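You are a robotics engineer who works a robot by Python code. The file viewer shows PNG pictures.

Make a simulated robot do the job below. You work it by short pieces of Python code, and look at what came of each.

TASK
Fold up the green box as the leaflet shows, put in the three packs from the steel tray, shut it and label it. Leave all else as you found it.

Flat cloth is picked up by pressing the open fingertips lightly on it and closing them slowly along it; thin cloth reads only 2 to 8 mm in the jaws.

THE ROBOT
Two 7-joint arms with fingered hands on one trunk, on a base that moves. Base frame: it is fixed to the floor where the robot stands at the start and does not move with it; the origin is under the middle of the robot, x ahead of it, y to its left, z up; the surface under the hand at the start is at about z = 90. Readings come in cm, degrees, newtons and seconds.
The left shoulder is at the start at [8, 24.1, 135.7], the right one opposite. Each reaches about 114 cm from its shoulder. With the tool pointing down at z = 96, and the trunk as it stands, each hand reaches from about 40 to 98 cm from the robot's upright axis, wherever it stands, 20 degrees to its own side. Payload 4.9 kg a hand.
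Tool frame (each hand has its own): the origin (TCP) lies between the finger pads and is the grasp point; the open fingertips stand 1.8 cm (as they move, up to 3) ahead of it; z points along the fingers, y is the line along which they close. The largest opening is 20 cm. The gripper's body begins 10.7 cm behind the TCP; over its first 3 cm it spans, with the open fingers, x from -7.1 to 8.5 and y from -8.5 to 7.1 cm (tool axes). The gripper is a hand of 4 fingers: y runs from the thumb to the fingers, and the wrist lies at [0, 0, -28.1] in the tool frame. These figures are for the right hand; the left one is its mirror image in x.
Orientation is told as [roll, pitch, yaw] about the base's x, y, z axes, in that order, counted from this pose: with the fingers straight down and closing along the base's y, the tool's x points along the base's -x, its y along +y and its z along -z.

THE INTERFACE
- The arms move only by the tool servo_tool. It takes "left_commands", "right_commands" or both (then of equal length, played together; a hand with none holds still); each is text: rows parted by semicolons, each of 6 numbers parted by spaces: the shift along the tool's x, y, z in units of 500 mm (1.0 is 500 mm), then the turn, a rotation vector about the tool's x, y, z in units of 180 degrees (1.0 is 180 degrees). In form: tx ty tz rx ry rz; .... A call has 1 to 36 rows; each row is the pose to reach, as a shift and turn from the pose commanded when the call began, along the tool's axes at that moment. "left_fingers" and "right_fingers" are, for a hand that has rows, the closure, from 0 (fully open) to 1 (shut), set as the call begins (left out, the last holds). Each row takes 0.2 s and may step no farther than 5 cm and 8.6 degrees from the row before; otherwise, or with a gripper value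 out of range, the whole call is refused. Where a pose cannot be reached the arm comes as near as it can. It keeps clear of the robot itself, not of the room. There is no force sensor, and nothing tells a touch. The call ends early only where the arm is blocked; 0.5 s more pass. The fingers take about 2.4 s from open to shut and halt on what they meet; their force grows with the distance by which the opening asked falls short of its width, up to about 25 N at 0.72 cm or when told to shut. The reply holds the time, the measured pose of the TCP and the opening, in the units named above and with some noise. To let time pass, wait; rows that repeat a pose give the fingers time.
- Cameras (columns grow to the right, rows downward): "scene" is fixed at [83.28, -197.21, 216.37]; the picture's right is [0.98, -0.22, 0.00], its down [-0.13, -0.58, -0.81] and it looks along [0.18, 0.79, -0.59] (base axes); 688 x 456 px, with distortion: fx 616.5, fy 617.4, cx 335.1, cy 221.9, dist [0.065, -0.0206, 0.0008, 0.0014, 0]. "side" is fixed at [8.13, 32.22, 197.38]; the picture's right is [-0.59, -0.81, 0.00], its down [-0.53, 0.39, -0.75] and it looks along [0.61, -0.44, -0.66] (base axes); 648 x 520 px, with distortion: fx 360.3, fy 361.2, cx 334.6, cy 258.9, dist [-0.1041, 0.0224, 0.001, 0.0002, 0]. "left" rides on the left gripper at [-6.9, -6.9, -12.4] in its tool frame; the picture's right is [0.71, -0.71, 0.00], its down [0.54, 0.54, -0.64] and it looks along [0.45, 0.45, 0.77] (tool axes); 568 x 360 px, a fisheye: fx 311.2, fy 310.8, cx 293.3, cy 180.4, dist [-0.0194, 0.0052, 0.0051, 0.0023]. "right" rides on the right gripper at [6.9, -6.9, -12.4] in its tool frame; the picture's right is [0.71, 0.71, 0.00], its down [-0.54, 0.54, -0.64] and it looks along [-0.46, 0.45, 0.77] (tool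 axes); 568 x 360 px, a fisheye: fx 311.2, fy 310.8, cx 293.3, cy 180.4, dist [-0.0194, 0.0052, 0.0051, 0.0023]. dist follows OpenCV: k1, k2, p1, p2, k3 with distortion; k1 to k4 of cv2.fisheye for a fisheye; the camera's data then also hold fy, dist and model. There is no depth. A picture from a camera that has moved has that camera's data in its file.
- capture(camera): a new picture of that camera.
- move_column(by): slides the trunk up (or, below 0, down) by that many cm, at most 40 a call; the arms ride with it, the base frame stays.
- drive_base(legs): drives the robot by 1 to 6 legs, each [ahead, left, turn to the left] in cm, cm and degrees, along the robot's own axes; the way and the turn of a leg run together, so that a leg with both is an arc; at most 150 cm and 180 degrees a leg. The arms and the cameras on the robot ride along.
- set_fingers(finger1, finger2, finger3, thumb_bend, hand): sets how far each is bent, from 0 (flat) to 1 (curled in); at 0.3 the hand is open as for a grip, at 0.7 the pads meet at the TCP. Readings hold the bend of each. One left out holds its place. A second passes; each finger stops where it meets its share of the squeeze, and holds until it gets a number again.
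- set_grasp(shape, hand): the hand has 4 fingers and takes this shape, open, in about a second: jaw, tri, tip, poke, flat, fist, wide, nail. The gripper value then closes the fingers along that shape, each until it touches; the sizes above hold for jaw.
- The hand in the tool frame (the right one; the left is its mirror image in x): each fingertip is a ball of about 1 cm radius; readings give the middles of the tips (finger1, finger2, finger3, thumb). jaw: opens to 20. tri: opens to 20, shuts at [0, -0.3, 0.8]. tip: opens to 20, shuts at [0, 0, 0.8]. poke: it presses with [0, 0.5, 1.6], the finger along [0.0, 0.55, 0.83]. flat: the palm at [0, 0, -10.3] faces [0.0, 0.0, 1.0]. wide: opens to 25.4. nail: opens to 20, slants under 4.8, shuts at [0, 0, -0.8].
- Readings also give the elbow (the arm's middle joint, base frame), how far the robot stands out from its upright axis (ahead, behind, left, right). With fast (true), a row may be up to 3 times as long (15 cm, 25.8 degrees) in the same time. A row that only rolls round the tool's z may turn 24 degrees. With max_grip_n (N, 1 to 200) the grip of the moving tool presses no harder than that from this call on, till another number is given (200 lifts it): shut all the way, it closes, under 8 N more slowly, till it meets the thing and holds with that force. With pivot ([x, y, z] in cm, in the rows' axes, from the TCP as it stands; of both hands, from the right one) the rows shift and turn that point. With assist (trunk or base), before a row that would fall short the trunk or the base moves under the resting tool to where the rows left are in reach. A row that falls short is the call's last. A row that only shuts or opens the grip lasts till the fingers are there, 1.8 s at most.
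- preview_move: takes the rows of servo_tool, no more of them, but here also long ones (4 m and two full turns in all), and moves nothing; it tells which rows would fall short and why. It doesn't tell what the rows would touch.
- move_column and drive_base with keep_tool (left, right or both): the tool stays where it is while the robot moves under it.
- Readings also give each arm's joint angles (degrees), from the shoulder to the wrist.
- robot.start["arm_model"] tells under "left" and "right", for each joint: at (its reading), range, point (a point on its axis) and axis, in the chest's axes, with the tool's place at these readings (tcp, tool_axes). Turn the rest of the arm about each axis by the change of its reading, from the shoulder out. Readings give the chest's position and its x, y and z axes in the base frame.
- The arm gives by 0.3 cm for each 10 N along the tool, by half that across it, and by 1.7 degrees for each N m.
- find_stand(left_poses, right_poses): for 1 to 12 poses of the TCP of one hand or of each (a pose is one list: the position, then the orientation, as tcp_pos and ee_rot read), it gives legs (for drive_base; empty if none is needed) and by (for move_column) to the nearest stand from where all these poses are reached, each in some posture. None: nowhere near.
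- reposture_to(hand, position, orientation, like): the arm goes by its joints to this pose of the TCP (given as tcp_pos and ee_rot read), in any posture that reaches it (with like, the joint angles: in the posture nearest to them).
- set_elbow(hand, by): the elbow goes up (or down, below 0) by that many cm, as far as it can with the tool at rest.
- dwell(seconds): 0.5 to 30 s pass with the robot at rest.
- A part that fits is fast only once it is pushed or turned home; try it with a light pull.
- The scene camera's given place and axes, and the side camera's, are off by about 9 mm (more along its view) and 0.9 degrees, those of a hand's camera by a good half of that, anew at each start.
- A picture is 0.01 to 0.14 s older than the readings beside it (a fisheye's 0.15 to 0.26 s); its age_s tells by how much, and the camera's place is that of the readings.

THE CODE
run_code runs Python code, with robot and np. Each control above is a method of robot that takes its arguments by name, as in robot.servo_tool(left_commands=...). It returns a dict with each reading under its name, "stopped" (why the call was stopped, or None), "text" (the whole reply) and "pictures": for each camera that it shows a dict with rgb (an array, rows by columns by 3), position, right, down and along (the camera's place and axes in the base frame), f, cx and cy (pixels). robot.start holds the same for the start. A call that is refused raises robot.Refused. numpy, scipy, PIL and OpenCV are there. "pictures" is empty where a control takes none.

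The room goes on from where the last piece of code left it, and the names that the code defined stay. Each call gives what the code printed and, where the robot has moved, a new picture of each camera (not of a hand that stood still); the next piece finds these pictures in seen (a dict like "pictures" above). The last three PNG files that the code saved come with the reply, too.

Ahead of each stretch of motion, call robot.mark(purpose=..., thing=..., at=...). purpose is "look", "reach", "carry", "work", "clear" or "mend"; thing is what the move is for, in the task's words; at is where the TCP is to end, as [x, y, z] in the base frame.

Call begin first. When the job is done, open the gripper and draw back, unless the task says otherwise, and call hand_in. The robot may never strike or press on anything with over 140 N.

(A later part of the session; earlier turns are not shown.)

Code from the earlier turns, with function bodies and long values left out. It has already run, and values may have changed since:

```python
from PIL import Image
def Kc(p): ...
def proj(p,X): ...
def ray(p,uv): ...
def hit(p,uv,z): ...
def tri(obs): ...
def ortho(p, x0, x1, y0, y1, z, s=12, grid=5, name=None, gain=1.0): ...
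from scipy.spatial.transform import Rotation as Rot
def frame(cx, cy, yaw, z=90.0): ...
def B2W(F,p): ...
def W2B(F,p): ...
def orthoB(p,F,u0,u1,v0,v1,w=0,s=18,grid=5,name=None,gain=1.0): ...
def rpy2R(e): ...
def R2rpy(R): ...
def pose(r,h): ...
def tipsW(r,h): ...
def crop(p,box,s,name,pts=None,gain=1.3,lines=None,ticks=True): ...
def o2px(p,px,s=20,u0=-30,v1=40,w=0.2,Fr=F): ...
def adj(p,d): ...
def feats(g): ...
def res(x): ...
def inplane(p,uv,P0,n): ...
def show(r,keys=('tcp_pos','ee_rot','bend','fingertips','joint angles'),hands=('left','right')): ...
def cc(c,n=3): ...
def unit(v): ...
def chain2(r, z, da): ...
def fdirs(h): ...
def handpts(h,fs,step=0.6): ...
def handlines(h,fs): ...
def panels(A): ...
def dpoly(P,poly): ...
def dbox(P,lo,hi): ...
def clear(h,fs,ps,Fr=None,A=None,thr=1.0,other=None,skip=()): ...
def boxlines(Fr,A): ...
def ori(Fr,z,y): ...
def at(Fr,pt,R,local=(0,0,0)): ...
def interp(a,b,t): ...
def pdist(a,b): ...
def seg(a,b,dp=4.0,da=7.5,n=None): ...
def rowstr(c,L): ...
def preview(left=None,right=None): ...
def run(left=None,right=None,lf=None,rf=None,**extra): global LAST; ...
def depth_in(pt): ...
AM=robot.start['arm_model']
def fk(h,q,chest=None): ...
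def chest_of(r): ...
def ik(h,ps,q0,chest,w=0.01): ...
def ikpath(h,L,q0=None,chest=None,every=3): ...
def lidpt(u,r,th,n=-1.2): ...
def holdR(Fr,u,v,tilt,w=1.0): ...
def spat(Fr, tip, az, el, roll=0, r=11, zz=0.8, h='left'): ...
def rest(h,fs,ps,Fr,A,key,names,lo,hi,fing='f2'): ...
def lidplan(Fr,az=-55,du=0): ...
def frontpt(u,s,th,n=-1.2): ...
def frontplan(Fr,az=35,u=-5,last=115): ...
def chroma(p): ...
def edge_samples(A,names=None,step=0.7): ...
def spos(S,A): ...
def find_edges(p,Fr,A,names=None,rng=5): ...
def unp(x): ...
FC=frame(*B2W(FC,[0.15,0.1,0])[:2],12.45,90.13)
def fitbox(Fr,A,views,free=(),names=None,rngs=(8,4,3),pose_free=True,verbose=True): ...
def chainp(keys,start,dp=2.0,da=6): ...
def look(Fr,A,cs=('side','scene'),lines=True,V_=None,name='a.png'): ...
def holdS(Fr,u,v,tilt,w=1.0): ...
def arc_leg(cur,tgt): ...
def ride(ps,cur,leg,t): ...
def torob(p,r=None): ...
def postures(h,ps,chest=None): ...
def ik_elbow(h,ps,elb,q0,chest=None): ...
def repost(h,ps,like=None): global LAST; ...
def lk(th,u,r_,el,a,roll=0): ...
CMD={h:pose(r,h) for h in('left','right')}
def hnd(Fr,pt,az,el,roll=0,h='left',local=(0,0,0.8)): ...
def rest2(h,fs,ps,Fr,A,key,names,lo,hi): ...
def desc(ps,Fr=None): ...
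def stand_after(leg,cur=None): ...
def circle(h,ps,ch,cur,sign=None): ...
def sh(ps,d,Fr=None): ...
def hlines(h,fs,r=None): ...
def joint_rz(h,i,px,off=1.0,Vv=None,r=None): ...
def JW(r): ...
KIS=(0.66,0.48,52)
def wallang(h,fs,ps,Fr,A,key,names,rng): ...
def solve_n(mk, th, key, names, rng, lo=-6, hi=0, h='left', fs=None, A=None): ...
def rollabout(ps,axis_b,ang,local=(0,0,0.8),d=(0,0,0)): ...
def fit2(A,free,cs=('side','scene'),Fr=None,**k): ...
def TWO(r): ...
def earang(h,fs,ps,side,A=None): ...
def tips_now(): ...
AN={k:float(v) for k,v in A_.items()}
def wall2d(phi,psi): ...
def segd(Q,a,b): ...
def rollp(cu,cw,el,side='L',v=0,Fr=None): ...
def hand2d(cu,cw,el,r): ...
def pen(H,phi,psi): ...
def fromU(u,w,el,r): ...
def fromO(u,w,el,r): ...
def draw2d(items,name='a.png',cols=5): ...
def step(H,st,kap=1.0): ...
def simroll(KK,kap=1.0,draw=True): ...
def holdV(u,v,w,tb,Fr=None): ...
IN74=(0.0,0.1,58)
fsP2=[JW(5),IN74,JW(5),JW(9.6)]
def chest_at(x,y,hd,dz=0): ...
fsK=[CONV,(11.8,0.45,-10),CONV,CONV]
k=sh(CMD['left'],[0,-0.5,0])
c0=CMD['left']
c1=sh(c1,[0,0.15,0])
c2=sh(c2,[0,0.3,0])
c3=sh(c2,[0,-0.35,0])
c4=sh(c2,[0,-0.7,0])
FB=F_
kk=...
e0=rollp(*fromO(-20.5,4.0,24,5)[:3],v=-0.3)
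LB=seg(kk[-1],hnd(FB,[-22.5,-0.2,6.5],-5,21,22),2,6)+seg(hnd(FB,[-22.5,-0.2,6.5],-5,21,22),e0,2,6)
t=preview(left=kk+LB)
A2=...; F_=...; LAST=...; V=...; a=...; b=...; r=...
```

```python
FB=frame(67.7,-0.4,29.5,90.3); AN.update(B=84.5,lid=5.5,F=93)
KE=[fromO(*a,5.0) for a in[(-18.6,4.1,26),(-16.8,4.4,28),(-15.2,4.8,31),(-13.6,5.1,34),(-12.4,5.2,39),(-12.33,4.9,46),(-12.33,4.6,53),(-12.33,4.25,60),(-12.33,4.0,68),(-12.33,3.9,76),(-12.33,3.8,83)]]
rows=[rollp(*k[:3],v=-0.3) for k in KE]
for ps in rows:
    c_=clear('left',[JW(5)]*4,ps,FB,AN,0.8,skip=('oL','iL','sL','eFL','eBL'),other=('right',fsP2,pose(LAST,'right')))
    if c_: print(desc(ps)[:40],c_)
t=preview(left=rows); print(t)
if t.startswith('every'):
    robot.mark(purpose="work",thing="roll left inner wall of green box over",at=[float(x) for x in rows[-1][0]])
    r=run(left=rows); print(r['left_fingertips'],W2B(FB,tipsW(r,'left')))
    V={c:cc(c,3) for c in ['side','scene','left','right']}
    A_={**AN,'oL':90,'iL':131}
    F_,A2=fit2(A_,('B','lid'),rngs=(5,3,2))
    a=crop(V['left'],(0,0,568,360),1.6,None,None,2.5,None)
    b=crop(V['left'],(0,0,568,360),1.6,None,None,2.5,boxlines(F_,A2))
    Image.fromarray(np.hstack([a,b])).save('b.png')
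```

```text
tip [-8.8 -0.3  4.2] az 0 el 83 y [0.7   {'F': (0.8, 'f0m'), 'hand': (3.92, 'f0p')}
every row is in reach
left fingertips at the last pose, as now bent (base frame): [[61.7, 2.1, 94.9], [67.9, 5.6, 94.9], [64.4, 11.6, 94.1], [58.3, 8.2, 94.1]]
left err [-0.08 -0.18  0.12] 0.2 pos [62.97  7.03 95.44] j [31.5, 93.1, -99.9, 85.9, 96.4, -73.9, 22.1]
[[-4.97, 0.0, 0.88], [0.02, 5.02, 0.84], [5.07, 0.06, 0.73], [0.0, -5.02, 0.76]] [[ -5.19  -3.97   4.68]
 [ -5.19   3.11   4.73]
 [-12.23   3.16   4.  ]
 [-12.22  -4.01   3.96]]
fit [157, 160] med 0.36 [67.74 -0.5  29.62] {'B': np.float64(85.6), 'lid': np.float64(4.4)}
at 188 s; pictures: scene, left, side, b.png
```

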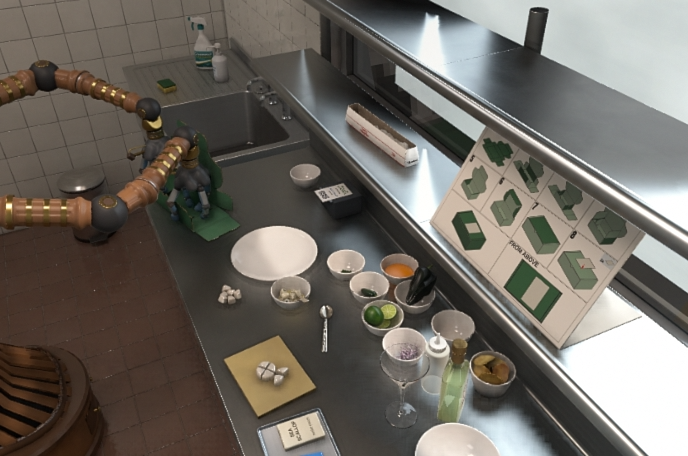

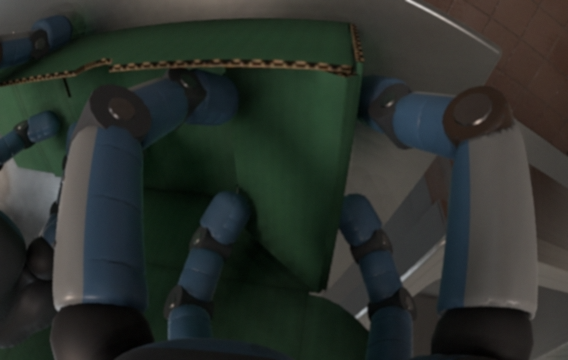

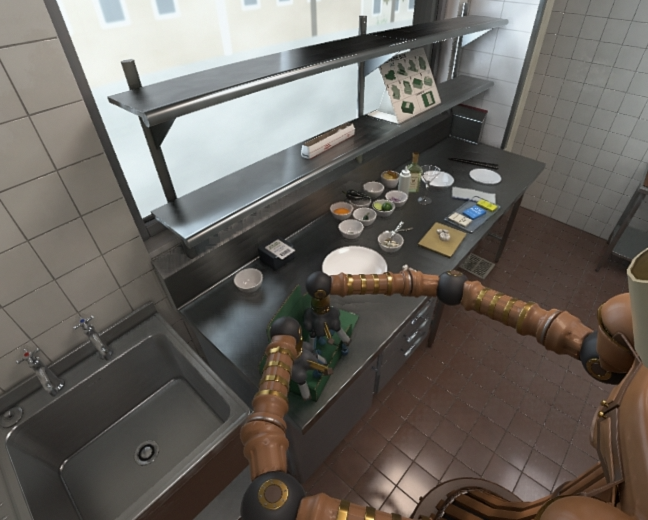

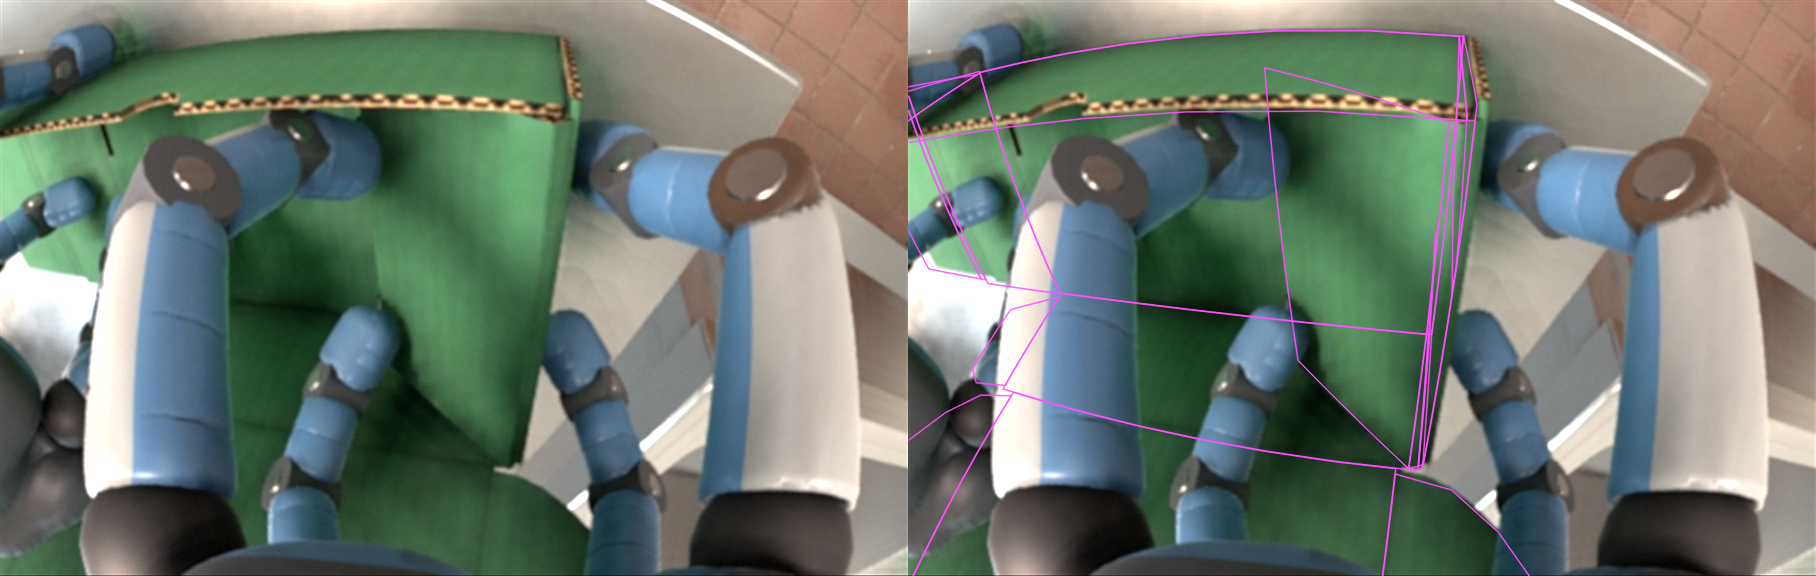

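```python
FB=frame(67.72,-0.45,29.55,90.3)
k=rollp(*fromO(-12.36,3.5,88,3.6)[:3],v=-0.2)
robot.mark(purpose="work",thing="press left inner wall against the ears",at=[float(x) for x in rollp(-10.85,3.0,90)[0]])
r=run(left=seg(CMD['left'],k,n=2),lf=0.74); print(r['left_fingertips'],W2B(FB,tipsW(r,'left')),r['text'][:200])
V={c:cc(c,2) for c in ['side','scene','left','right']}
A_={**AN,'oL':90,'iL':152}
a=crop(V['left'],(0,0,568,360),1.6,None,None,2.5,None)
b=crop(V['left'],(0,0,568,360),1.6,None,None,2.5,boxlines(FB,A_))
Image.fromarray(np.hstack([a,b])).save('b.png')
```

```text
left err [ 0.12 -0.07  0.05] 0.2 pos [62.81  7.94 94.74] j [29.3, 93.9, -101.7, 84.3, 95.6, -76.9, 22.9]
[[-3.0, -0.04, 0.12], [-0.02, 2.94, 0.32], [3.49, -0.09, 0.43], [-0.01, -3.62, 0.47]] [[ -7.62  -2.28   4.39]
 [ -7.62   1.94   4.19]
 [-12.24   2.26   3.93]
 [-12.25  -2.71   3.89]] clock: 189.1
left_tcp_pos: [62.81, 7.94, 94.74]
left_ee_rot: [1.3, -1.3, -105.3]
left_gripper_width: 6.59
left_shape: jaw
left_bend: [0.64, 0.64, 0.61, 0.57]
left_fingertips: [[-3.0, -0.04, 0.12], [-0
at 190 s; pictures: scene, left, side, b.png
```

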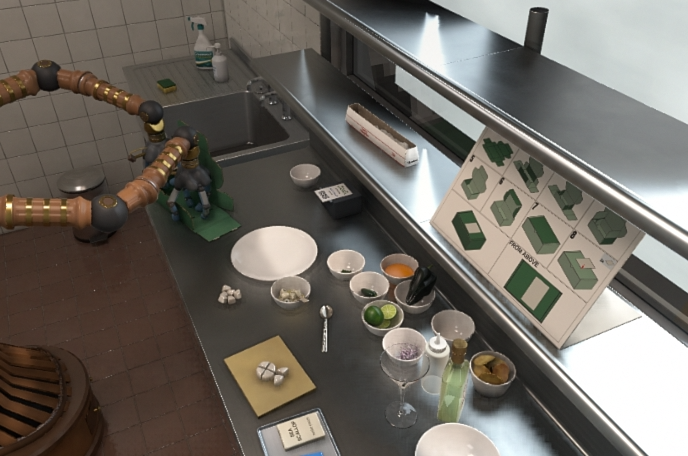

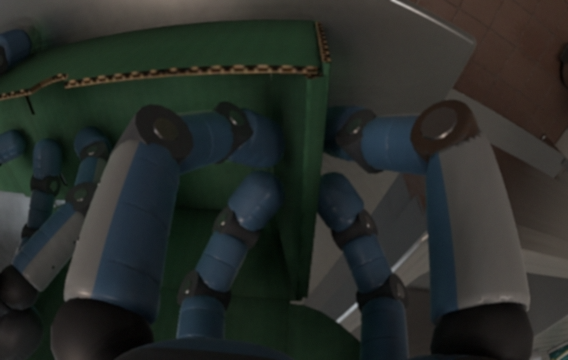

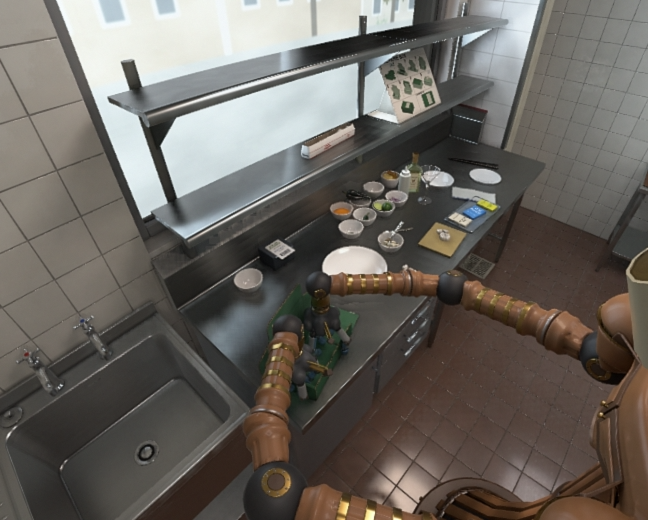

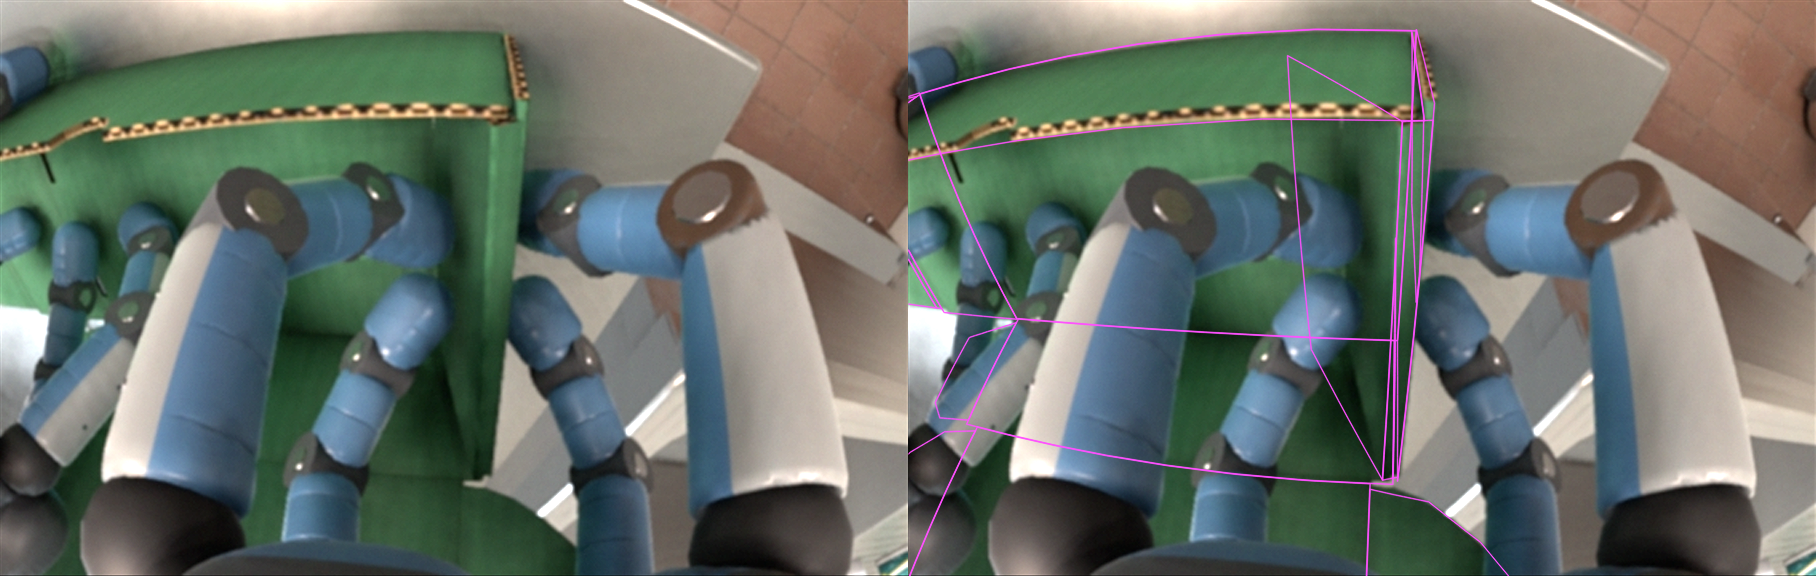

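```python
tn=tips_now(); print(W2B(FB,tn['left']))
k=rollp(-10.8,2.8,90,v=-0.1)
r=run(left=seg(CMD['left'],k,n=2)+[k,k],lf=1.0); print(r['left_fingertips'],W2B(FB,tipsW(r,'left')),r['text'])
V={c:cc(c,4) for c in ['side','scene','left','right']}
A_={**AN,'oL':90,'iL':180}
a=crop(V['left'],(130,0,450,360),3,None,None,2.5,None)
b=crop(V['left'],(130,0,450,360),3,None,None,2.5,boxlines(FB,A_))
Image.fromarray(np.hstack([a,b])).save('b.png')
```

```text
[[ -8.47  -1.66   4.3 ]
 [ -8.38   0.93   4.3 ]
 [-11.51   1.1    4.1 ]
 [-11.49  -2.13   3.9 ]]
left err [ 0.17 -0.2   0.17] 0.4 pos [62.48  8.7  94.07] j [29.1, 93.9, -102.5, 84.0, 95.0, -77.8, 22.6]
[[-1.42, -0.05, -0.01], [-0.22, 1.19, -0.1], [1.64, -0.3, -0.02], [0.01, -1.84, 0.1]] [[ -9.58  -1.09   3.78]
 [ -9.54   0.63   3.87]
 [-11.91   0.91   3.79]
 [-11.86  -1.33   3.66]] clock: 191.2
left_tcp_pos: [62.48, 8.7, 94.07]
left_ee_rot: [0.2, 0.1, -105.8]
left_gripper_width: 4.05
left_shape: jaw
left_bend: [0.71, 0.72, 0.71, 0.63]
left_fingertips: [[-1.42, -0.05, -0.01], [-0.22, 1.19, -0.1], [1.64, -0.3, -0.02], [0.01, -1.84, 0.1]]
left_joint angles: [29.1, 93.9, -102.5, 84.0, 95.0, -77.8, 22.6]
left_elbow: [27.54, 30.56, 130.66]
right_tcp_pos: [72.63, -8.47, 92.04]
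right_ee_rot: [-1.3, -0.3, -64.3]
right_gripper_width: 7.08
right_shape: fingers
right_bend: [0.57, 0.74, 0.57, 0.44]
right_fingertips: [[4.19, -0.41, 0.6], [-0.05, 0.05, 0.2], [-4.46, 0.05, 0.71], [0.05, -7.86, 0.85]]
right_joint angles: [17.9, 74.0, -75.5, 66.7, 69.8, -97.5, 35.7]
right_elbow: [49.63, -42.38, 117.26]
left joints allow a turn about the tool's z of: [190.0, -150.0]
trunk travel left (down, up): [-30.3, 53.7]
robot x, y, heading: [-8.19, -23.97, 15.7]
stands out: [89.2, 30.0, 51.0, 42.6]
chest position: [-7.76, -23.61, 128.51]
chest axes: [[0.9628, 0.2703, -0.0029], [-0.2703, 0.9628, -0.0004], [0.0026, 0.0011, 1.0]]
at 191 s; pictures: scene, left, side, b.png
```

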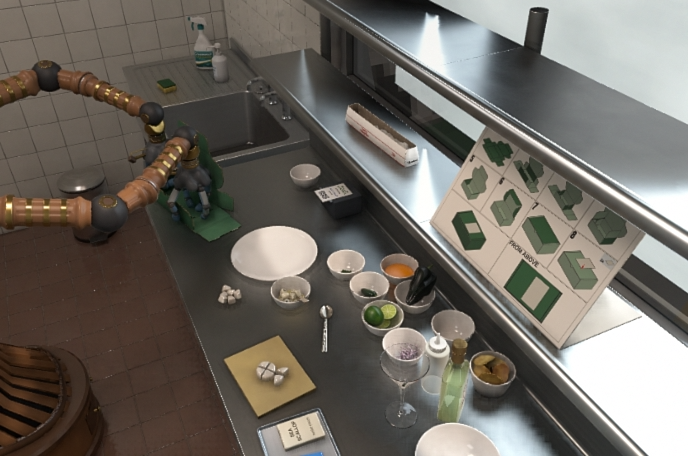

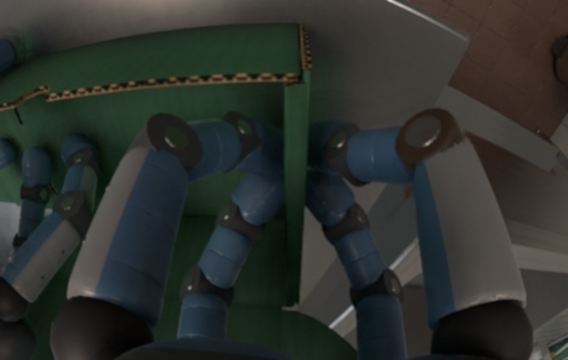

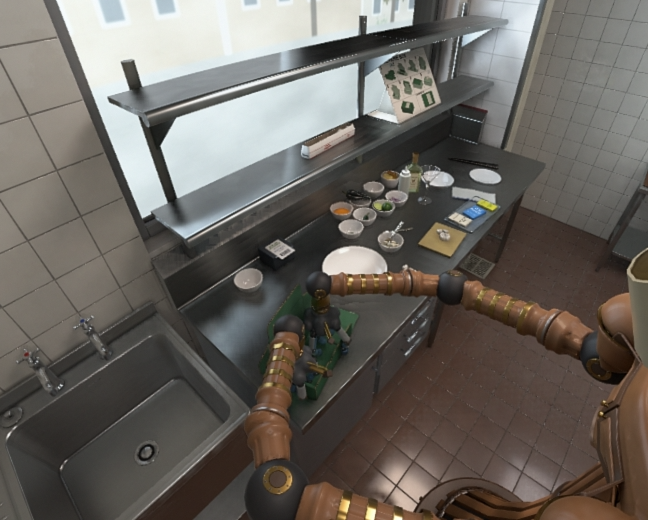

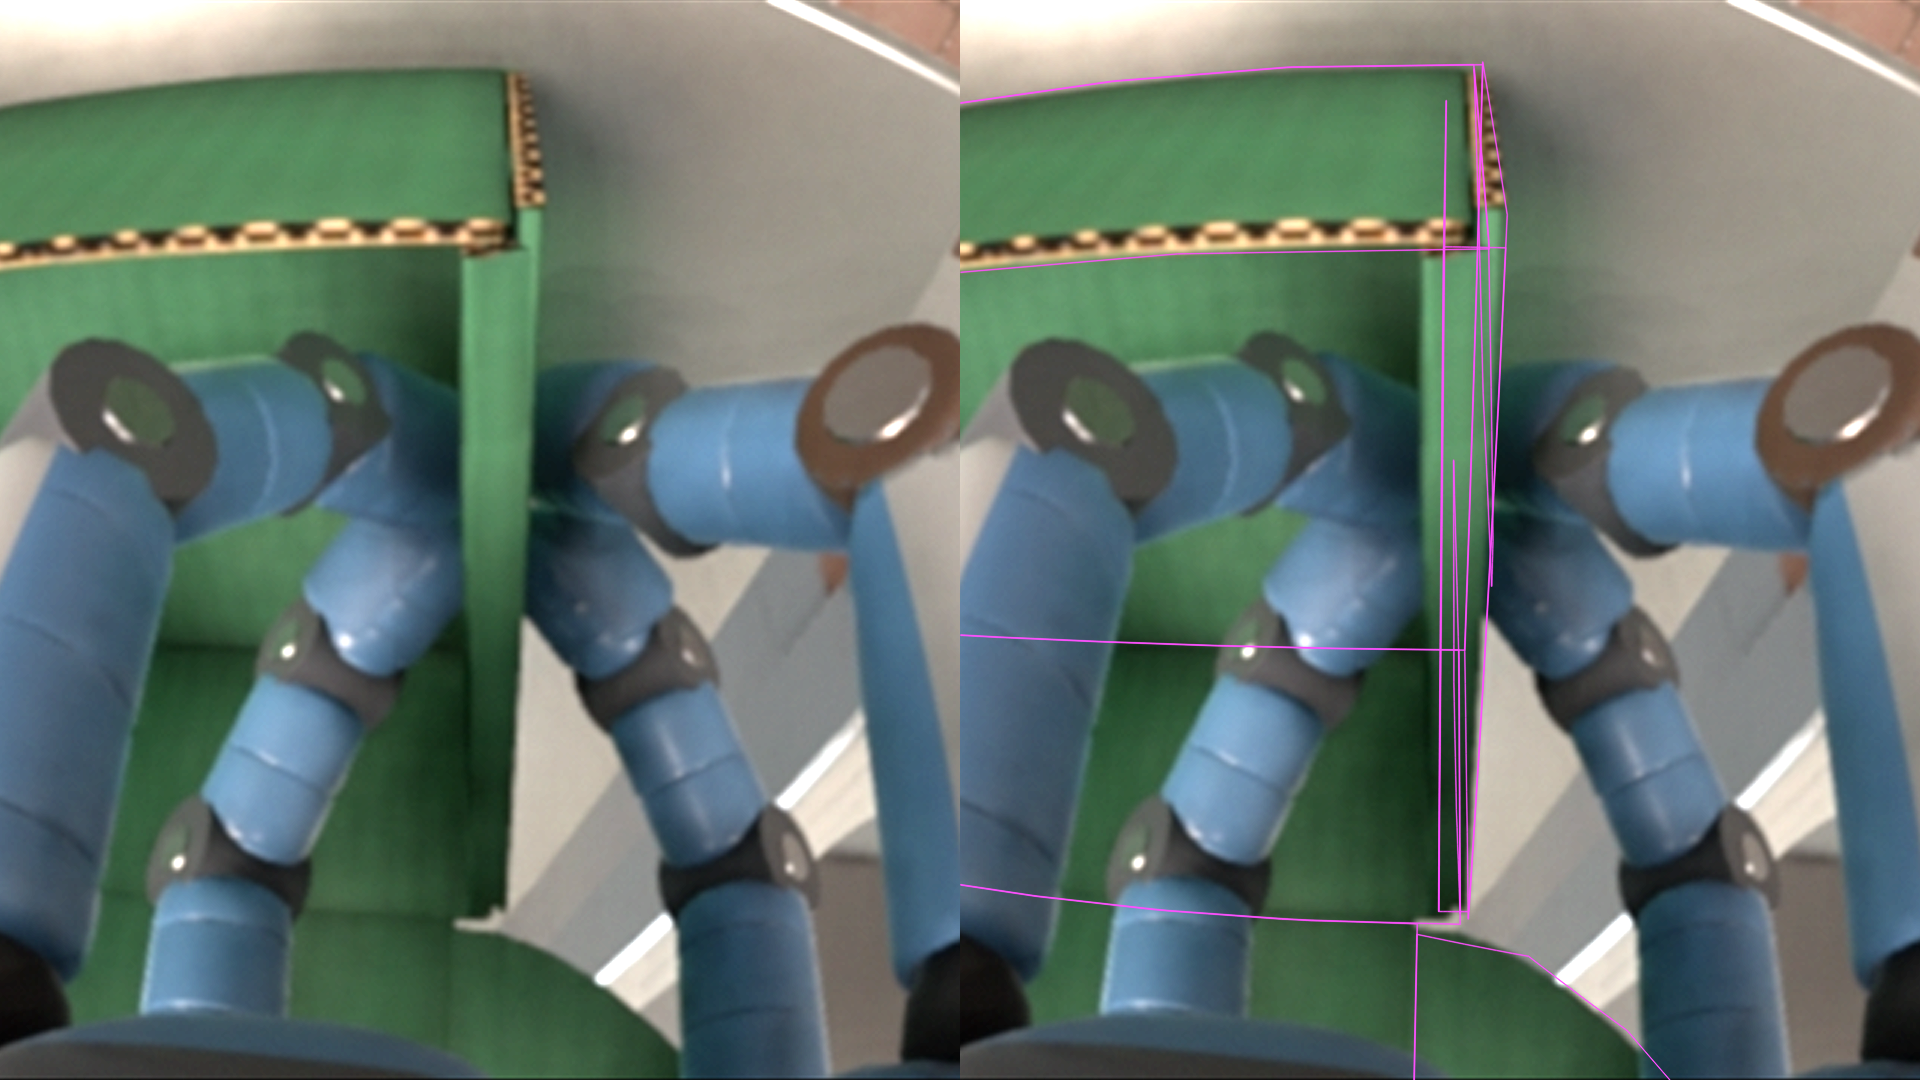

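```python
k=sh(CMD['left'],[0,0,-0.9])
robot.mark(purpose="work",thing="press left inner wall down so the tabs click in",at=[float(x) for x in k[0]])
r=run(left=seg(CMD['left'],k,n=2)+[k]); print(r['left_fingertips'],W2B(FB,tipsW(r,'left')))
def boxat(A0,D0,rel):
    p=B2W(FC,[A0,D0,0]); return frame(p[0],p[1],FC['yaw']+rel,90.3)
def standat(a,d,rel):
    p=B2W(FC,[a,d,0]); return np.array([p[0],p[1],FC['yaw']+rel])
def earR(Fr,u,v,w,el,az=0,roll=0):
    e,a=np.radians([el,az]); z=[-np.cos(e)*np.cos(a),np.cos(e)*np.sin(a),-np.sin(e)]
    R=ori(Fr,z,[np.sin(a),np.cos(a),0])@Rot.from_euler('z',-roll,degrees=True).as_matrix(); return at(Fr,[u,v,w],R,[0,0,0.8])
rgR=np.array(AM['right']['range']); rgL=np.array(AM['left']['range'])
def score(Fr,s_,dz,verbose=False):
    ch=chest_at(*s_,dz)
    ql,el_=ik('left',rollp(-8.8,1.2,90,Fr=Fr),LAST['left_joint angles'],ch)
    q=np.array([45,65,-85,95,100,-70,0.]); out=[]; worst=0; mj4=0; mm=999
    for ps in[earR(Fr,6.7,0,3.2,46),earR(Fr,14.3,0,4,25),earR(Fr,24,0,6,20),rollp(-29,-6.7,2,'R',Fr=Fr),rollp(-21.6,-6.9,0,'R',Fr=Fr),rollp(-17.9,5.6,32,'R',Fr=Fr),rollp(-9.3,6,60,'R',Fr=Fr),rollp(-10.8,3,90,'R',Fr=Fr)]:
        q,e=ik('right',ps,q,ch); worst=max(worst,e); mj4=max(mj4,q[3]); mm=min(mm,np.minimum(q-rgR[:,0],rgR[:,1]-q)[[0,1,2,4,5,6]].min()); out.append(np.round(q))
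    if verbose:
        for o in out: print('   ',o)
    return np.round(ql),round(el_,2),round(worst,2),round(mj4),round(mm)
print(W2B(FC,[LAST['robot x, y, heading'][0],LAST['robot x, y, heading'][1],90]),LAST['robot x, y, heading'][2]-FC['yaw'])
for rel,D0 in((-55,13.0),(-65,15.5)):
  for A0 in(22,32):
    for a,d,hd in[(24.5,-66.5,3),(24.5,-66.5,-15),(24.5,-66.5,-30),(15,-66.5,-20),(15,-70,-30)]:
        print(rel,A0,(a,d,hd),score(boxat(A0,D0,rel),standat(a,d,hd),-7.3))
```

```text
left err [ 0.02 -0.11  0.79] 0.3 pos [62.33  8.79 93.79] j [28.7, 94.4, -103.3, 83.4, 95.8, -77.4, 22.2]
[[-1.44, 0.17, -0.01], [-0.42, 1.14, -0.1], [1.42, -0.34, -0.12], [0.02, -1.81, 0.18]] [[ -9.56  -1.03   3.49]
 [ -9.59   0.37   3.59]
 [-11.94   0.64   3.61]
 [-12.    -1.39   3.31]]
[ 24.45 -66.52  -0.13] 3.25
-55 22 (24.5, -66.5, 3) (array([   7.,   88., -101.,   47.,   96.,  -81.,  -63.]), np.float64(0.06), np.float64(0.05), 142, 0)
-55 22 (24.5, -66.5, -15) (array([  38.,   91., -103.,   72.,   95.,  -78.,  -52.]), np.float64(0.03), np.float64(0.05), 132, 0)
-55 22 (24.5, -66.5, -30) (array([  62.,   94., -105.,   85.,   95.,  -76.,  -47.]), np.float64(0.02), np.float64(0.05), 123, 24)
-55 22 (15, -66.5, -20) (array([  36.,   91., -103.,   71.,   95.,  -78.,  -46.]), np.float64(0.02), np.float64(0.11), 127, 0)
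-55 22 (15, -70, -30) (array([  49.,   92., -103.,   73.,   96.,  -78.,  -47.]), np.float64(0.02), np.float64(0.09), 116, 16)
-55 32 (24.5, -66.5, 3) (array([  -5.,   87., -100.,   34.,   97.,  -82.,  -64.]), np.float64(0.11), np.float64(0.04), 138, 0)
-55 32 (24.5, -66.5, -15) (array([  28.,   90., -102.,   65.,   96.,  -79.,  -48.]), np.float64(0.03), np.float64(0.04), 130, 0)
-55 32 (24.5, -66.5, -30) (array([  52.,   93., -104.,   81.,   95.,  -77.,  -42.]), np.float64(0.02), np.float64(0.04), 121, 23)
-55 32 (15, -66.5, -20) (array([  25.,   90., -102.,   61.,   96.,  -79.,  -44.]), np.float64(0.03), np.float64(0.08), 122, 0)
-55 32 (15, -70, -30) (array([  38.,   91., -103.,   64.,   96.,  -79.,  -45.]), np.float64(0.03), np.float64(0.05), 111, 15)
-65 22 (24.5, -66.5, 3) (array([  -2.,   87., -100.,   28.,   97.,  -82.,  -83.]), np.float64(0.16), np.float64(0.08), 144, 0)
-65 22 (24.5, -66.5, -15) (array([  33.,   90., -102.,   62.,   96.,  -79.,  -66.]), np.float64(0.04), np.float64(0.09), 134, 0)
-65 22 (24.5, -66.5, -30) (array([  58.,   92., -104.,   77.,   95.,  -77.,  -61.]), np.float64(0.03), np.float64(0.06), 125, 14)
-65 22 (15, -66.5, -20) (array([  32.,   90., -102.,   61.,   96.,  -79.,  -61.]), np.float64(0.04), np.float64(0.06), 132, 0)
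-65 22 (15, -70, -30) (array([  45.,   90., -103.,   63.,   96.,  -79.,  -62.]), np.float64(0.03), np.float64(0.05), 121, 22)
-65 32 (24.5, -66.5, 3) (array([ -15.,   86., -100.,   13.,   98.,  -82.,  -84.]), np.float64(1.38), np.float64(0.05), 143, 0)
-65 32 (24.5, -66.5, -15) (array([  22.,   89., -101.,   54.,   96.,  -80.,  -64.]), np.float64(0.05), np.float64(0.05), 135, 0)
-65 32 (24.5, -66.5, -30) (array([  48.,   91., -103.,   72.,   96.,  -78.,  -56.]), np.float64(0.03), np.float64(0.05), 126, 20)
-65 32 (15, -66.5, -20) (array([  19.,   89., -101.,   49.,   96.,  -81.,  -60.]), np.float64(0.05), np.float64(0.04), 129, 0)
-65 32 (15, -70, -30) (array([  33.,   89., -102.,   53.,   97.,  -80.,  -61.]), np.float64(0.04), np.float64(0.04), 118, 26)
at 192 s; pictures: scene, right, left, side
```

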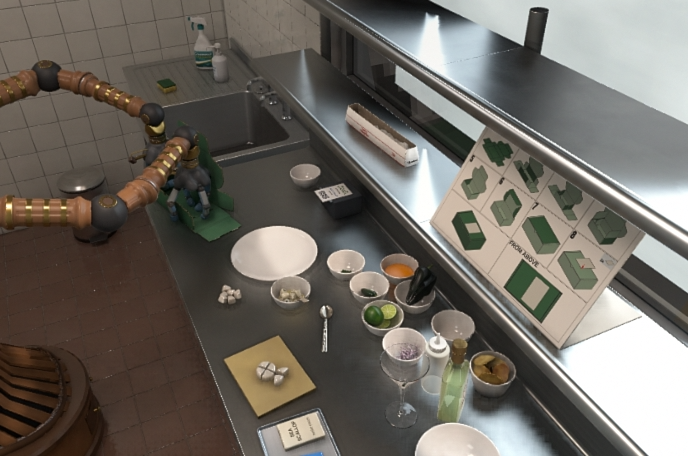

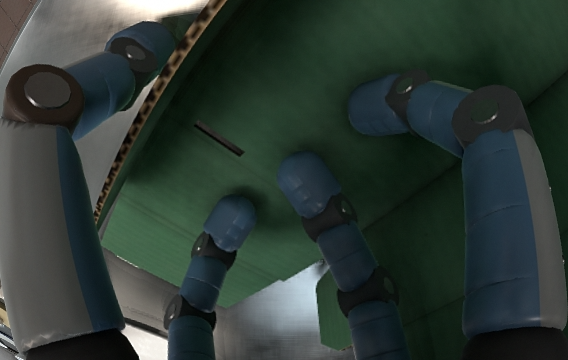

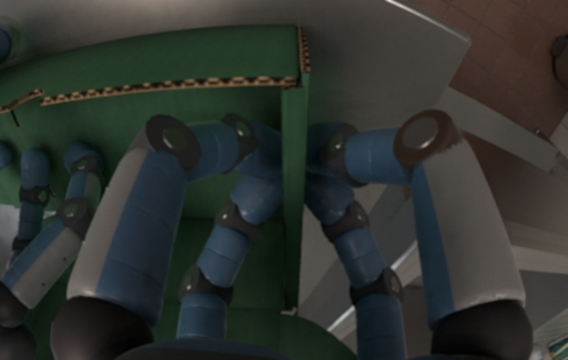

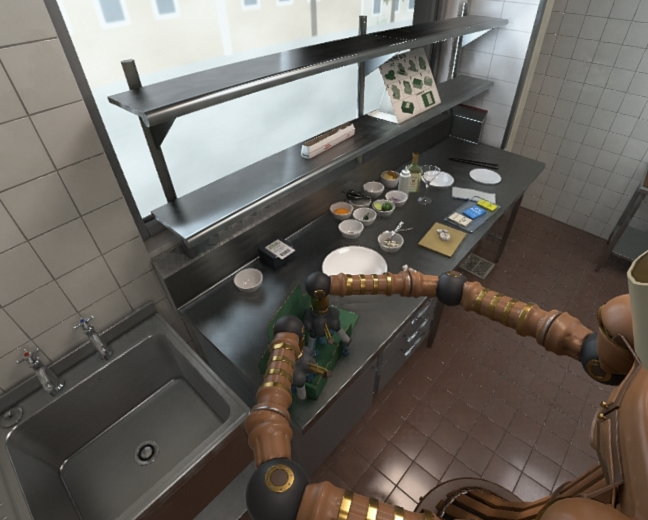

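```python
AN.update(oL=90,iL=180,eFL=90,eBL=90,F=85,B=85,lid=5,eFR=0,eBR=-19)
for r_ in(2.0,2.8,3.5):
    fs=[KIS,JW(r_),KIS,JW(r_)]
    for u,w,el in[(7,4,25),(6,4,25),(5,4,25),(6,3.6,35),(5,3.6,35),(4.2,3.6,30)]:
        ps=earR(FB,u,0,w,el); print(r_,u,el,[(a[0],a[2]) for a in earang('right',fs,ps,'R')],clear('right',fs,ps,FB,AN,0.5,skip=('eFR','eBR'),other=('left',[JW(5)]*4,rollp(-8.8,1.2,90))))
```

```text
2.0 7 25 [(137, 'f3d'), (137, 'f1d')] {}
2.0 6 25 [(144, 'f3m'), (144, 'f1m')] {}
2.0 5 25 [(161, 'f3p'), (161, 'f1p')] {}
2.0 6 35 [(152, 'f3p'), (152, 'f1p')] {}
2.0 5 35 [(165, 'f3p'), (165, 'f1p')] {}
2.0 4.2 30 [(169, 'f3p'), (169, 'f1p')] {}
2.8 7 25 [(142, 'f3d'), (142, 'f1d')] {'F': (0.18, 'f3p'), 'B': (0.18, 'f1p')}
2.8 6 25 [(None, 'f3p'), (None, 'f1p')] {'F': (-0.21, 'f3p'), 'B': (-0.21, 'f1p'), 'lid': (0.48, 'f1p'), 'dR': (0.49, 'f1p')}
2.8 5 25 [(None, 'f3p'), (None, 'f1p')] {'F': (-0.21, 'f3p'), 'B': (-0.21, 'f1p'), 'lid': (0.21, 'f1p'), 'dR': (0.35, 'f1p')}
2.8 6 35 [(None, 'f3p'), (None, 'f1p')] {'F': (-0.17, 'f3p'), 'B': (-0.17, 'f1p'), 'lid': (0.06, 'f1p'), 'dR': (0.12, 'f1p')}
2.8 5 35 [(None, 'f3p'), (None, 'f1p')] {'F': (-0.17, 'f3p'), 'B': (-0.17, 'f1p'), 'lid': (-0.02, 'f1p'), 'dR': (0.06, 'f1p')}
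2.8 4.2 30 [(None, 'f3p'), (None, 'f1p')] {'F': (-0.21, 'f3p'), 'B': (-0.21, 'f1p'), 'lid': (0.1, 'f1p'), 'dR': (0.19, 'f1p')}
3.5 7 25 [(None, 'f3m'), (None, 'f1m')] {'F': (-0.14, 'f3m'), 'B': (-0.14, 'f1m'), 'dR': (0.42, 'f1p')}
3.5 6 25 [(None, 'f3p'), (None, 'f1p')] {'F': (-0.75, 'f3p'), 'B': (-0.75, 'f1p'), 'lid': (0.23, 'f1p'), 'dR': (0.18, 'f1p')}
3.5 5 25 [(None, 'f3p'), (None, 'f1p')] {'F': (-0.75, 'f3p'), 'B': (-0.75, 'f1p'), 'lid': (-0.15, 'f1p'), 'dR': (-0.0, 'f1p')}
3.5 6 35 [(None, 'f3p'), (None, 'f1p')] {'F': (-0.71, 'f3p'), 'B': (-0.71, 'f1p'), 'lid': (-0.35, 'f1p'), 'dR': (-0.31, 'f1p')}
3.5 5 35 [(None, 'f3p'), (None, 'f1p')] {'F': (-0.71, 'f3p'), 'B': (-0.71, 'f1p'), 'lid': (-0.52, 'f1p'), 'dR': (-0.42, 'f1p')}
3.5 4.2 30 [(None, 'f3p'), (None, 'f1p')] {'F': (-0.75, 'f3p'), 'B': (-0.75, 'f1p'), 'lid': (-0.35, 'f1p'), 'dR': (-0.22, 'f1p')}
at 192 s; pictures: none, as the robot has not moved
```

```python
fsQ=[JW(4.6),IN74,JW(4.6),JW(10.8)]
print(desc(CMD['right']),desc(pose(LAST,'right')))
r0=CMD['right']; m0=pose(LAST,'right')
k1=sh(r0,[0,0,1.9]); k2=sh(r0,[0.5,-0.8,6.5]); k3=sh(r0,[3,-2,12.5])
RA=seg(r0,k1,1.0)+chainp([k2,k3],k1,2.4)
for ps in RA: print(desc(ps)[:30],clear('right',fsQ,ps,FB,AN,0.6))
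cur=np.array(LAST['robot x, y, heading']); tg=standat(21,-68.5,-31); leg=arc_leg(cur,tg); print(leg)
FN=boxat(32,14.3,-60)
for t_ in(.1,.2,.35,.6,1):
    ps=ride(k3,cur,leg,t_); print(t_,np.round(W2B(FC,ps[0]),1),clear('right',fsQ,ps,FB,AN,2))
print(score(FN,tg,-7.3,True))
g0=(FB['R'].T@(pose(LAST,'left')[0]-FB['o']),FB['R'].T@pose(LAST,'left')[1])
def boxfrom(ps,g):
    R=ps[1]@g[1].T; yaw=np.degrees(np.arctan2(R[1,1],R[0,1])); o=ps[0]-R@g[0]; return frame(o[0],o[1],yaw,90.3)
l0=pose(LAST,'left'); lN=(B2W(FN,g0[0]),FN['R']@g0[1])
for t_ in np.linspace(0,1,7):
    Fx=boxfrom(interp(l0,lN,t_),g0); Pp=np.vstack([B2W(Fx,p) for p in panels(AN).values()]); low=Pp[Pp[:,2]<95]
    print(round(t_,2),np.round(W2B(FC,Fx['o'])[:2],1),'plate %.1f'%(np.hypot(low[:,0]-97,low[:,1]+39.5).min()-14),'garlic %.1f'%np.hypot(low[:,0]-82,low[:,1]+57).min())
```

```text
tip [ 8.9  0.3 -0.2] az -94 el 88 y [ 0.07  1.   -0.03] tip [8.9 0.2 0.9] az -94 el 88 y [ 0.06  1.   -0.03]
tip [8.9 0.3 0.7] az -94 el 88 {'counter': (-0.15, 'f0d'), 'base': (-0.4, 'f0d'), 'F': (0.02, 'f3p'), 'lid': (-0.03, 'body'), 'dR': (0.13, 'body'), 'oR': (-0.4, 'f2d')}
tip [8.9 0.3 1.7] az -94 el 88 {'base': (0.55, 'f0d'), 'F': (0.47, 'f3m'), 'lid': (-0.03, 'body'), 'dR': (0.13, 'body'), 'oR': (0.55, 'f2d')}
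tip [ 9.2 -0.1  4. ] az -94 el {'lid': (0.37, 'body'), 'dR': (0.43, 'body')}
tip [ 9.4 -0.5  6.2] az -94 el {}
tip [10.3 -0.9  8.3] az -94 el {}
tip [11.1 -1.3 10.2] az -94 el {}
tip [11.9 -1.7 12.2] az -94 el {}
[-2.790261685760878, 2.9217562332763007, -34.25]
0.1 [34.3 13.8 13.2] {}
0.2 [38.8 12.8 13.2] {}
0.35 [45.4 10.7 13.2] {}
0.6 [56.   6.1 13.2] {}
1 [71.  -4.5 13.2] {}
    [  9.  55. -68.  90.  48. -64.  97.]
    [ 29.  37. -74. 107.  42. -48.  87.]
    [ 51.  32. -86. 119.  48. -47.  79.]
    [  62.   46. -120.  103.   24.   10.   60.]
    [  51.   41. -111.   95.   24.   10.   59.]
    [ 34.  69. -97. 112.  42. -38.  76.]
    [  9.  81. -89.  87.  72. -62.  64.]
    [-10.  85. -89.  56.  85. -88.  50.]
(array([  46.,   91., -103.,   70.,   96.,  -78.,  -51.]), np.float64(0.03), np.float64(0.04), 119, 27)
0.0 [17.9 12.7] plate 8.1 garlic 31.2
0.17 [21.5 12.7] plate 5.1 garlic 28.6
0.33 [24.6 12.6] plate 6.7 garlic 24.6
0.5 [27.1 12.7] plate 9.8 garlic 22.8
0.67 [29.2 12.9] plate 11.9 garlic 24.2
0.83 [30.8 13.4] plate 14.9 garlic 27.7
1.0 [32.  14.3] plate 16.1 garlic 29.4
at 192 s; pictures: none, as the robot has not moved
```

```python
k1=sh(r0,[0,-0.35,1.9]); k2=sh(r0,[0.5,-1.0,6.5]); k3=sh(r0,[3,-2,12.5])
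RA=seg(r0,k1,1.0)+chainp([k2,k3],k1,2.4)
robot.mark(purpose="clear",thing="green box (right hand lets go)",at=[float(x) for x in k3[0]])
r=robot.set_fingers(thumb_bend=0.25,hand='right'); print(r['right_fingertips'])
r=run(right=RA,left=[sh(CMD['left'],[0,0,0.6])]); print(r['right_fingertips'],r['left_fingertips'])
V={c:cc(c,3) for c in ['side','scene','left','right']}
F_,A2=fit2(AN,('B','lid','F'),rngs=(5,3,2))
look(F_,A2,name='now.png')
```

```text
[[4.65, -0.21, 0.56], [-0.05, 0.05, 0.2], [-4.5, -0.06, 0.64], [-0.02, -10.18, 0.79]]
left err [ 0.08 -0.25  0.23] 0.3 pos [62.39  8.65 93.83] j [28.8, 94.3, -103.4, 84.0, 95.4, -77.2, 22.6]
right err [-0.04 -0.16 -0.07] 0.2 pos [ 72.08 -11.85 103.28] j [22.7, 82.2, -74.5, 73.1, 78.8, -103.6, 38.4]
[[5.02, 0.06, 0.89], [-0.05, 0.05, 0.2], [-4.96, 0.03, 0.82], [-0.02, -12.35, 0.21]] [[-1.44, 0.17, -0.01], [-0.37, 1.18, -0.07], [1.32, -0.46, 0.08], [0.02, -1.81, 0.18]]
fit [216, 149] med 0.26 [68.29 -0.71 29.7 ] {'B': np.float64(84.2), 'lid': np.float64(7.2), 'F': np.float64(75.7)}
at 195 s; pictures: scene, right, side, now.png
```

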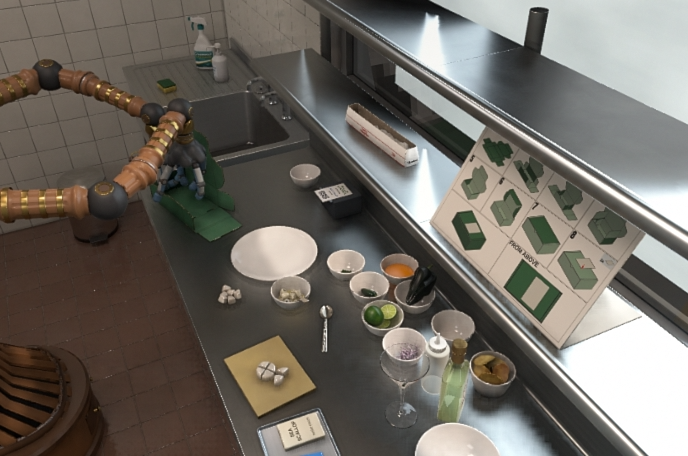

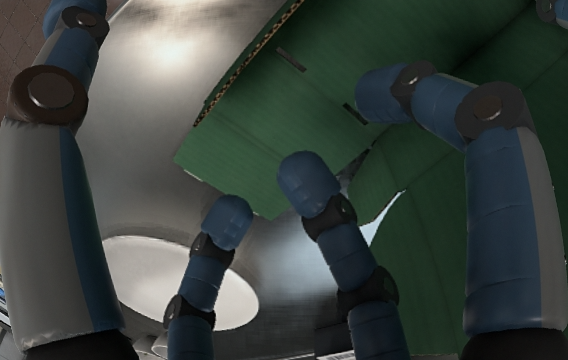

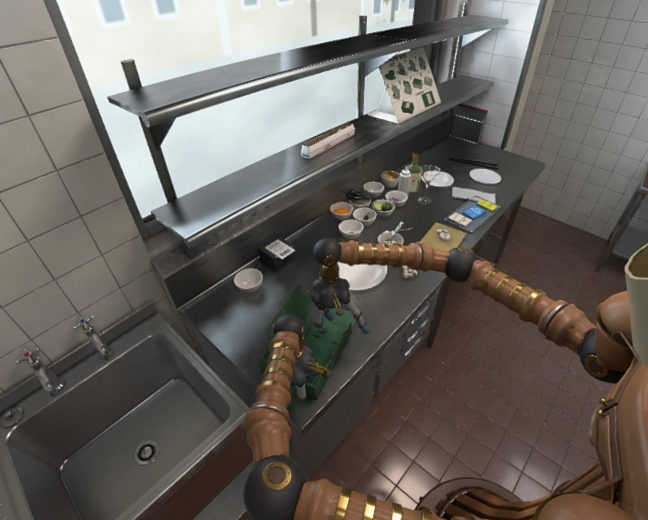

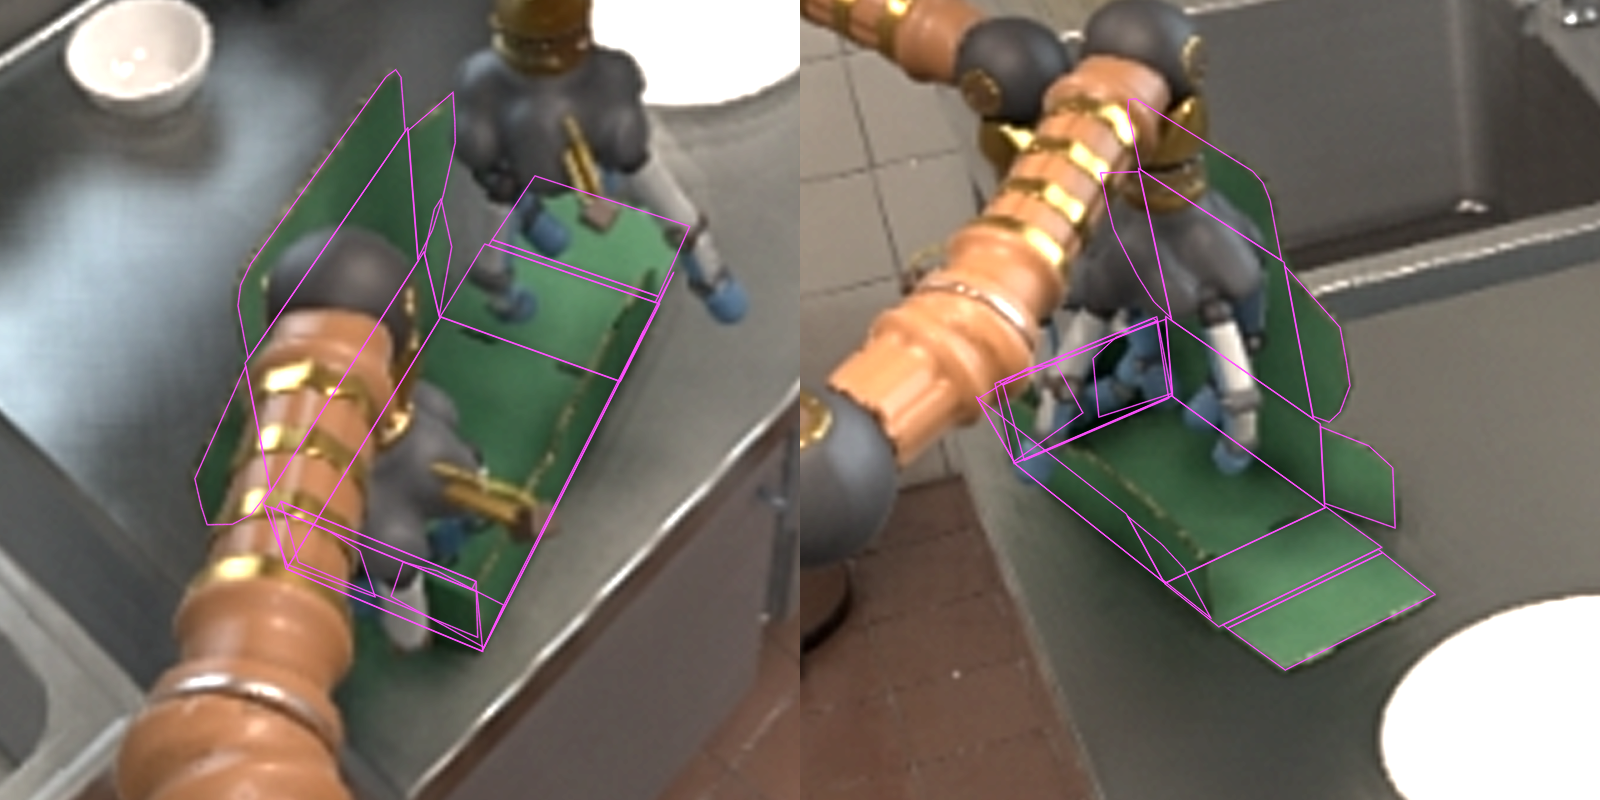

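```python
l0=pose(LAST,'left')
robot.mark(purpose="carry",thing="green box (turn it so its right side wall overhangs the edge)",at=[float(x) for x in lN[0]])
r=robot.drive_base(legs=[leg],keep_tool='left'); LAST=r; print(r['stopped'],r['robot x, y, heading'],tg,pose(r,'left')[0]-l0[0],pdist(pose(r,'left'),l0),r['left_joint angles'],r['right_joint angles'])
CMD={h:pose(r,h) for h in('left','right')}
def sync():
    # correct CMD by the preview's fingertips
    tn=tips_now()
    for h in('left','right'):
        d=(tn[h]-(CMD[h][0]+np.array(LAST[h+'_fingertips'])@CMD[h][1].T)).mean(0); print(h,'cmd-meas',d); 
        CMD[h]=(CMD[h][0]+d,CMD[h][1])
sync()
V={c:cc(c,3) for c in ['side','scene','left','right']}
AN.update(F=91)
F_,A2=fit2(AN,('B','lid','F'),rngs=(3,2))
look(F_,A2,name='now.png')
```

```text
None [-10.61, -20.73, -18.6] [-10.88 -21.   -18.55] [ 0.05  0.04 -0.09] (np.float64(0.1104536101718738), np.float64(0.41239494402188553)) [75.7, 98.5, -105.7, 105.8, 94.1, -72.4, 31.0] [22.7, 82.2, -74.4, 72.7, 78.9, -103.6, 38.1]
left cmd-meas [-0.07  0.02  0.17]
right cmd-meas [0.03 0.05 0.08]
fit [227, 184] med 0.23 [68.38 -0.78 30.34] {'B': np.float64(84.8), 'lid': np.float64(6.7), 'F': np.float64(74.7)}
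at 200 s; pictures: scene, right, side, now.png
```

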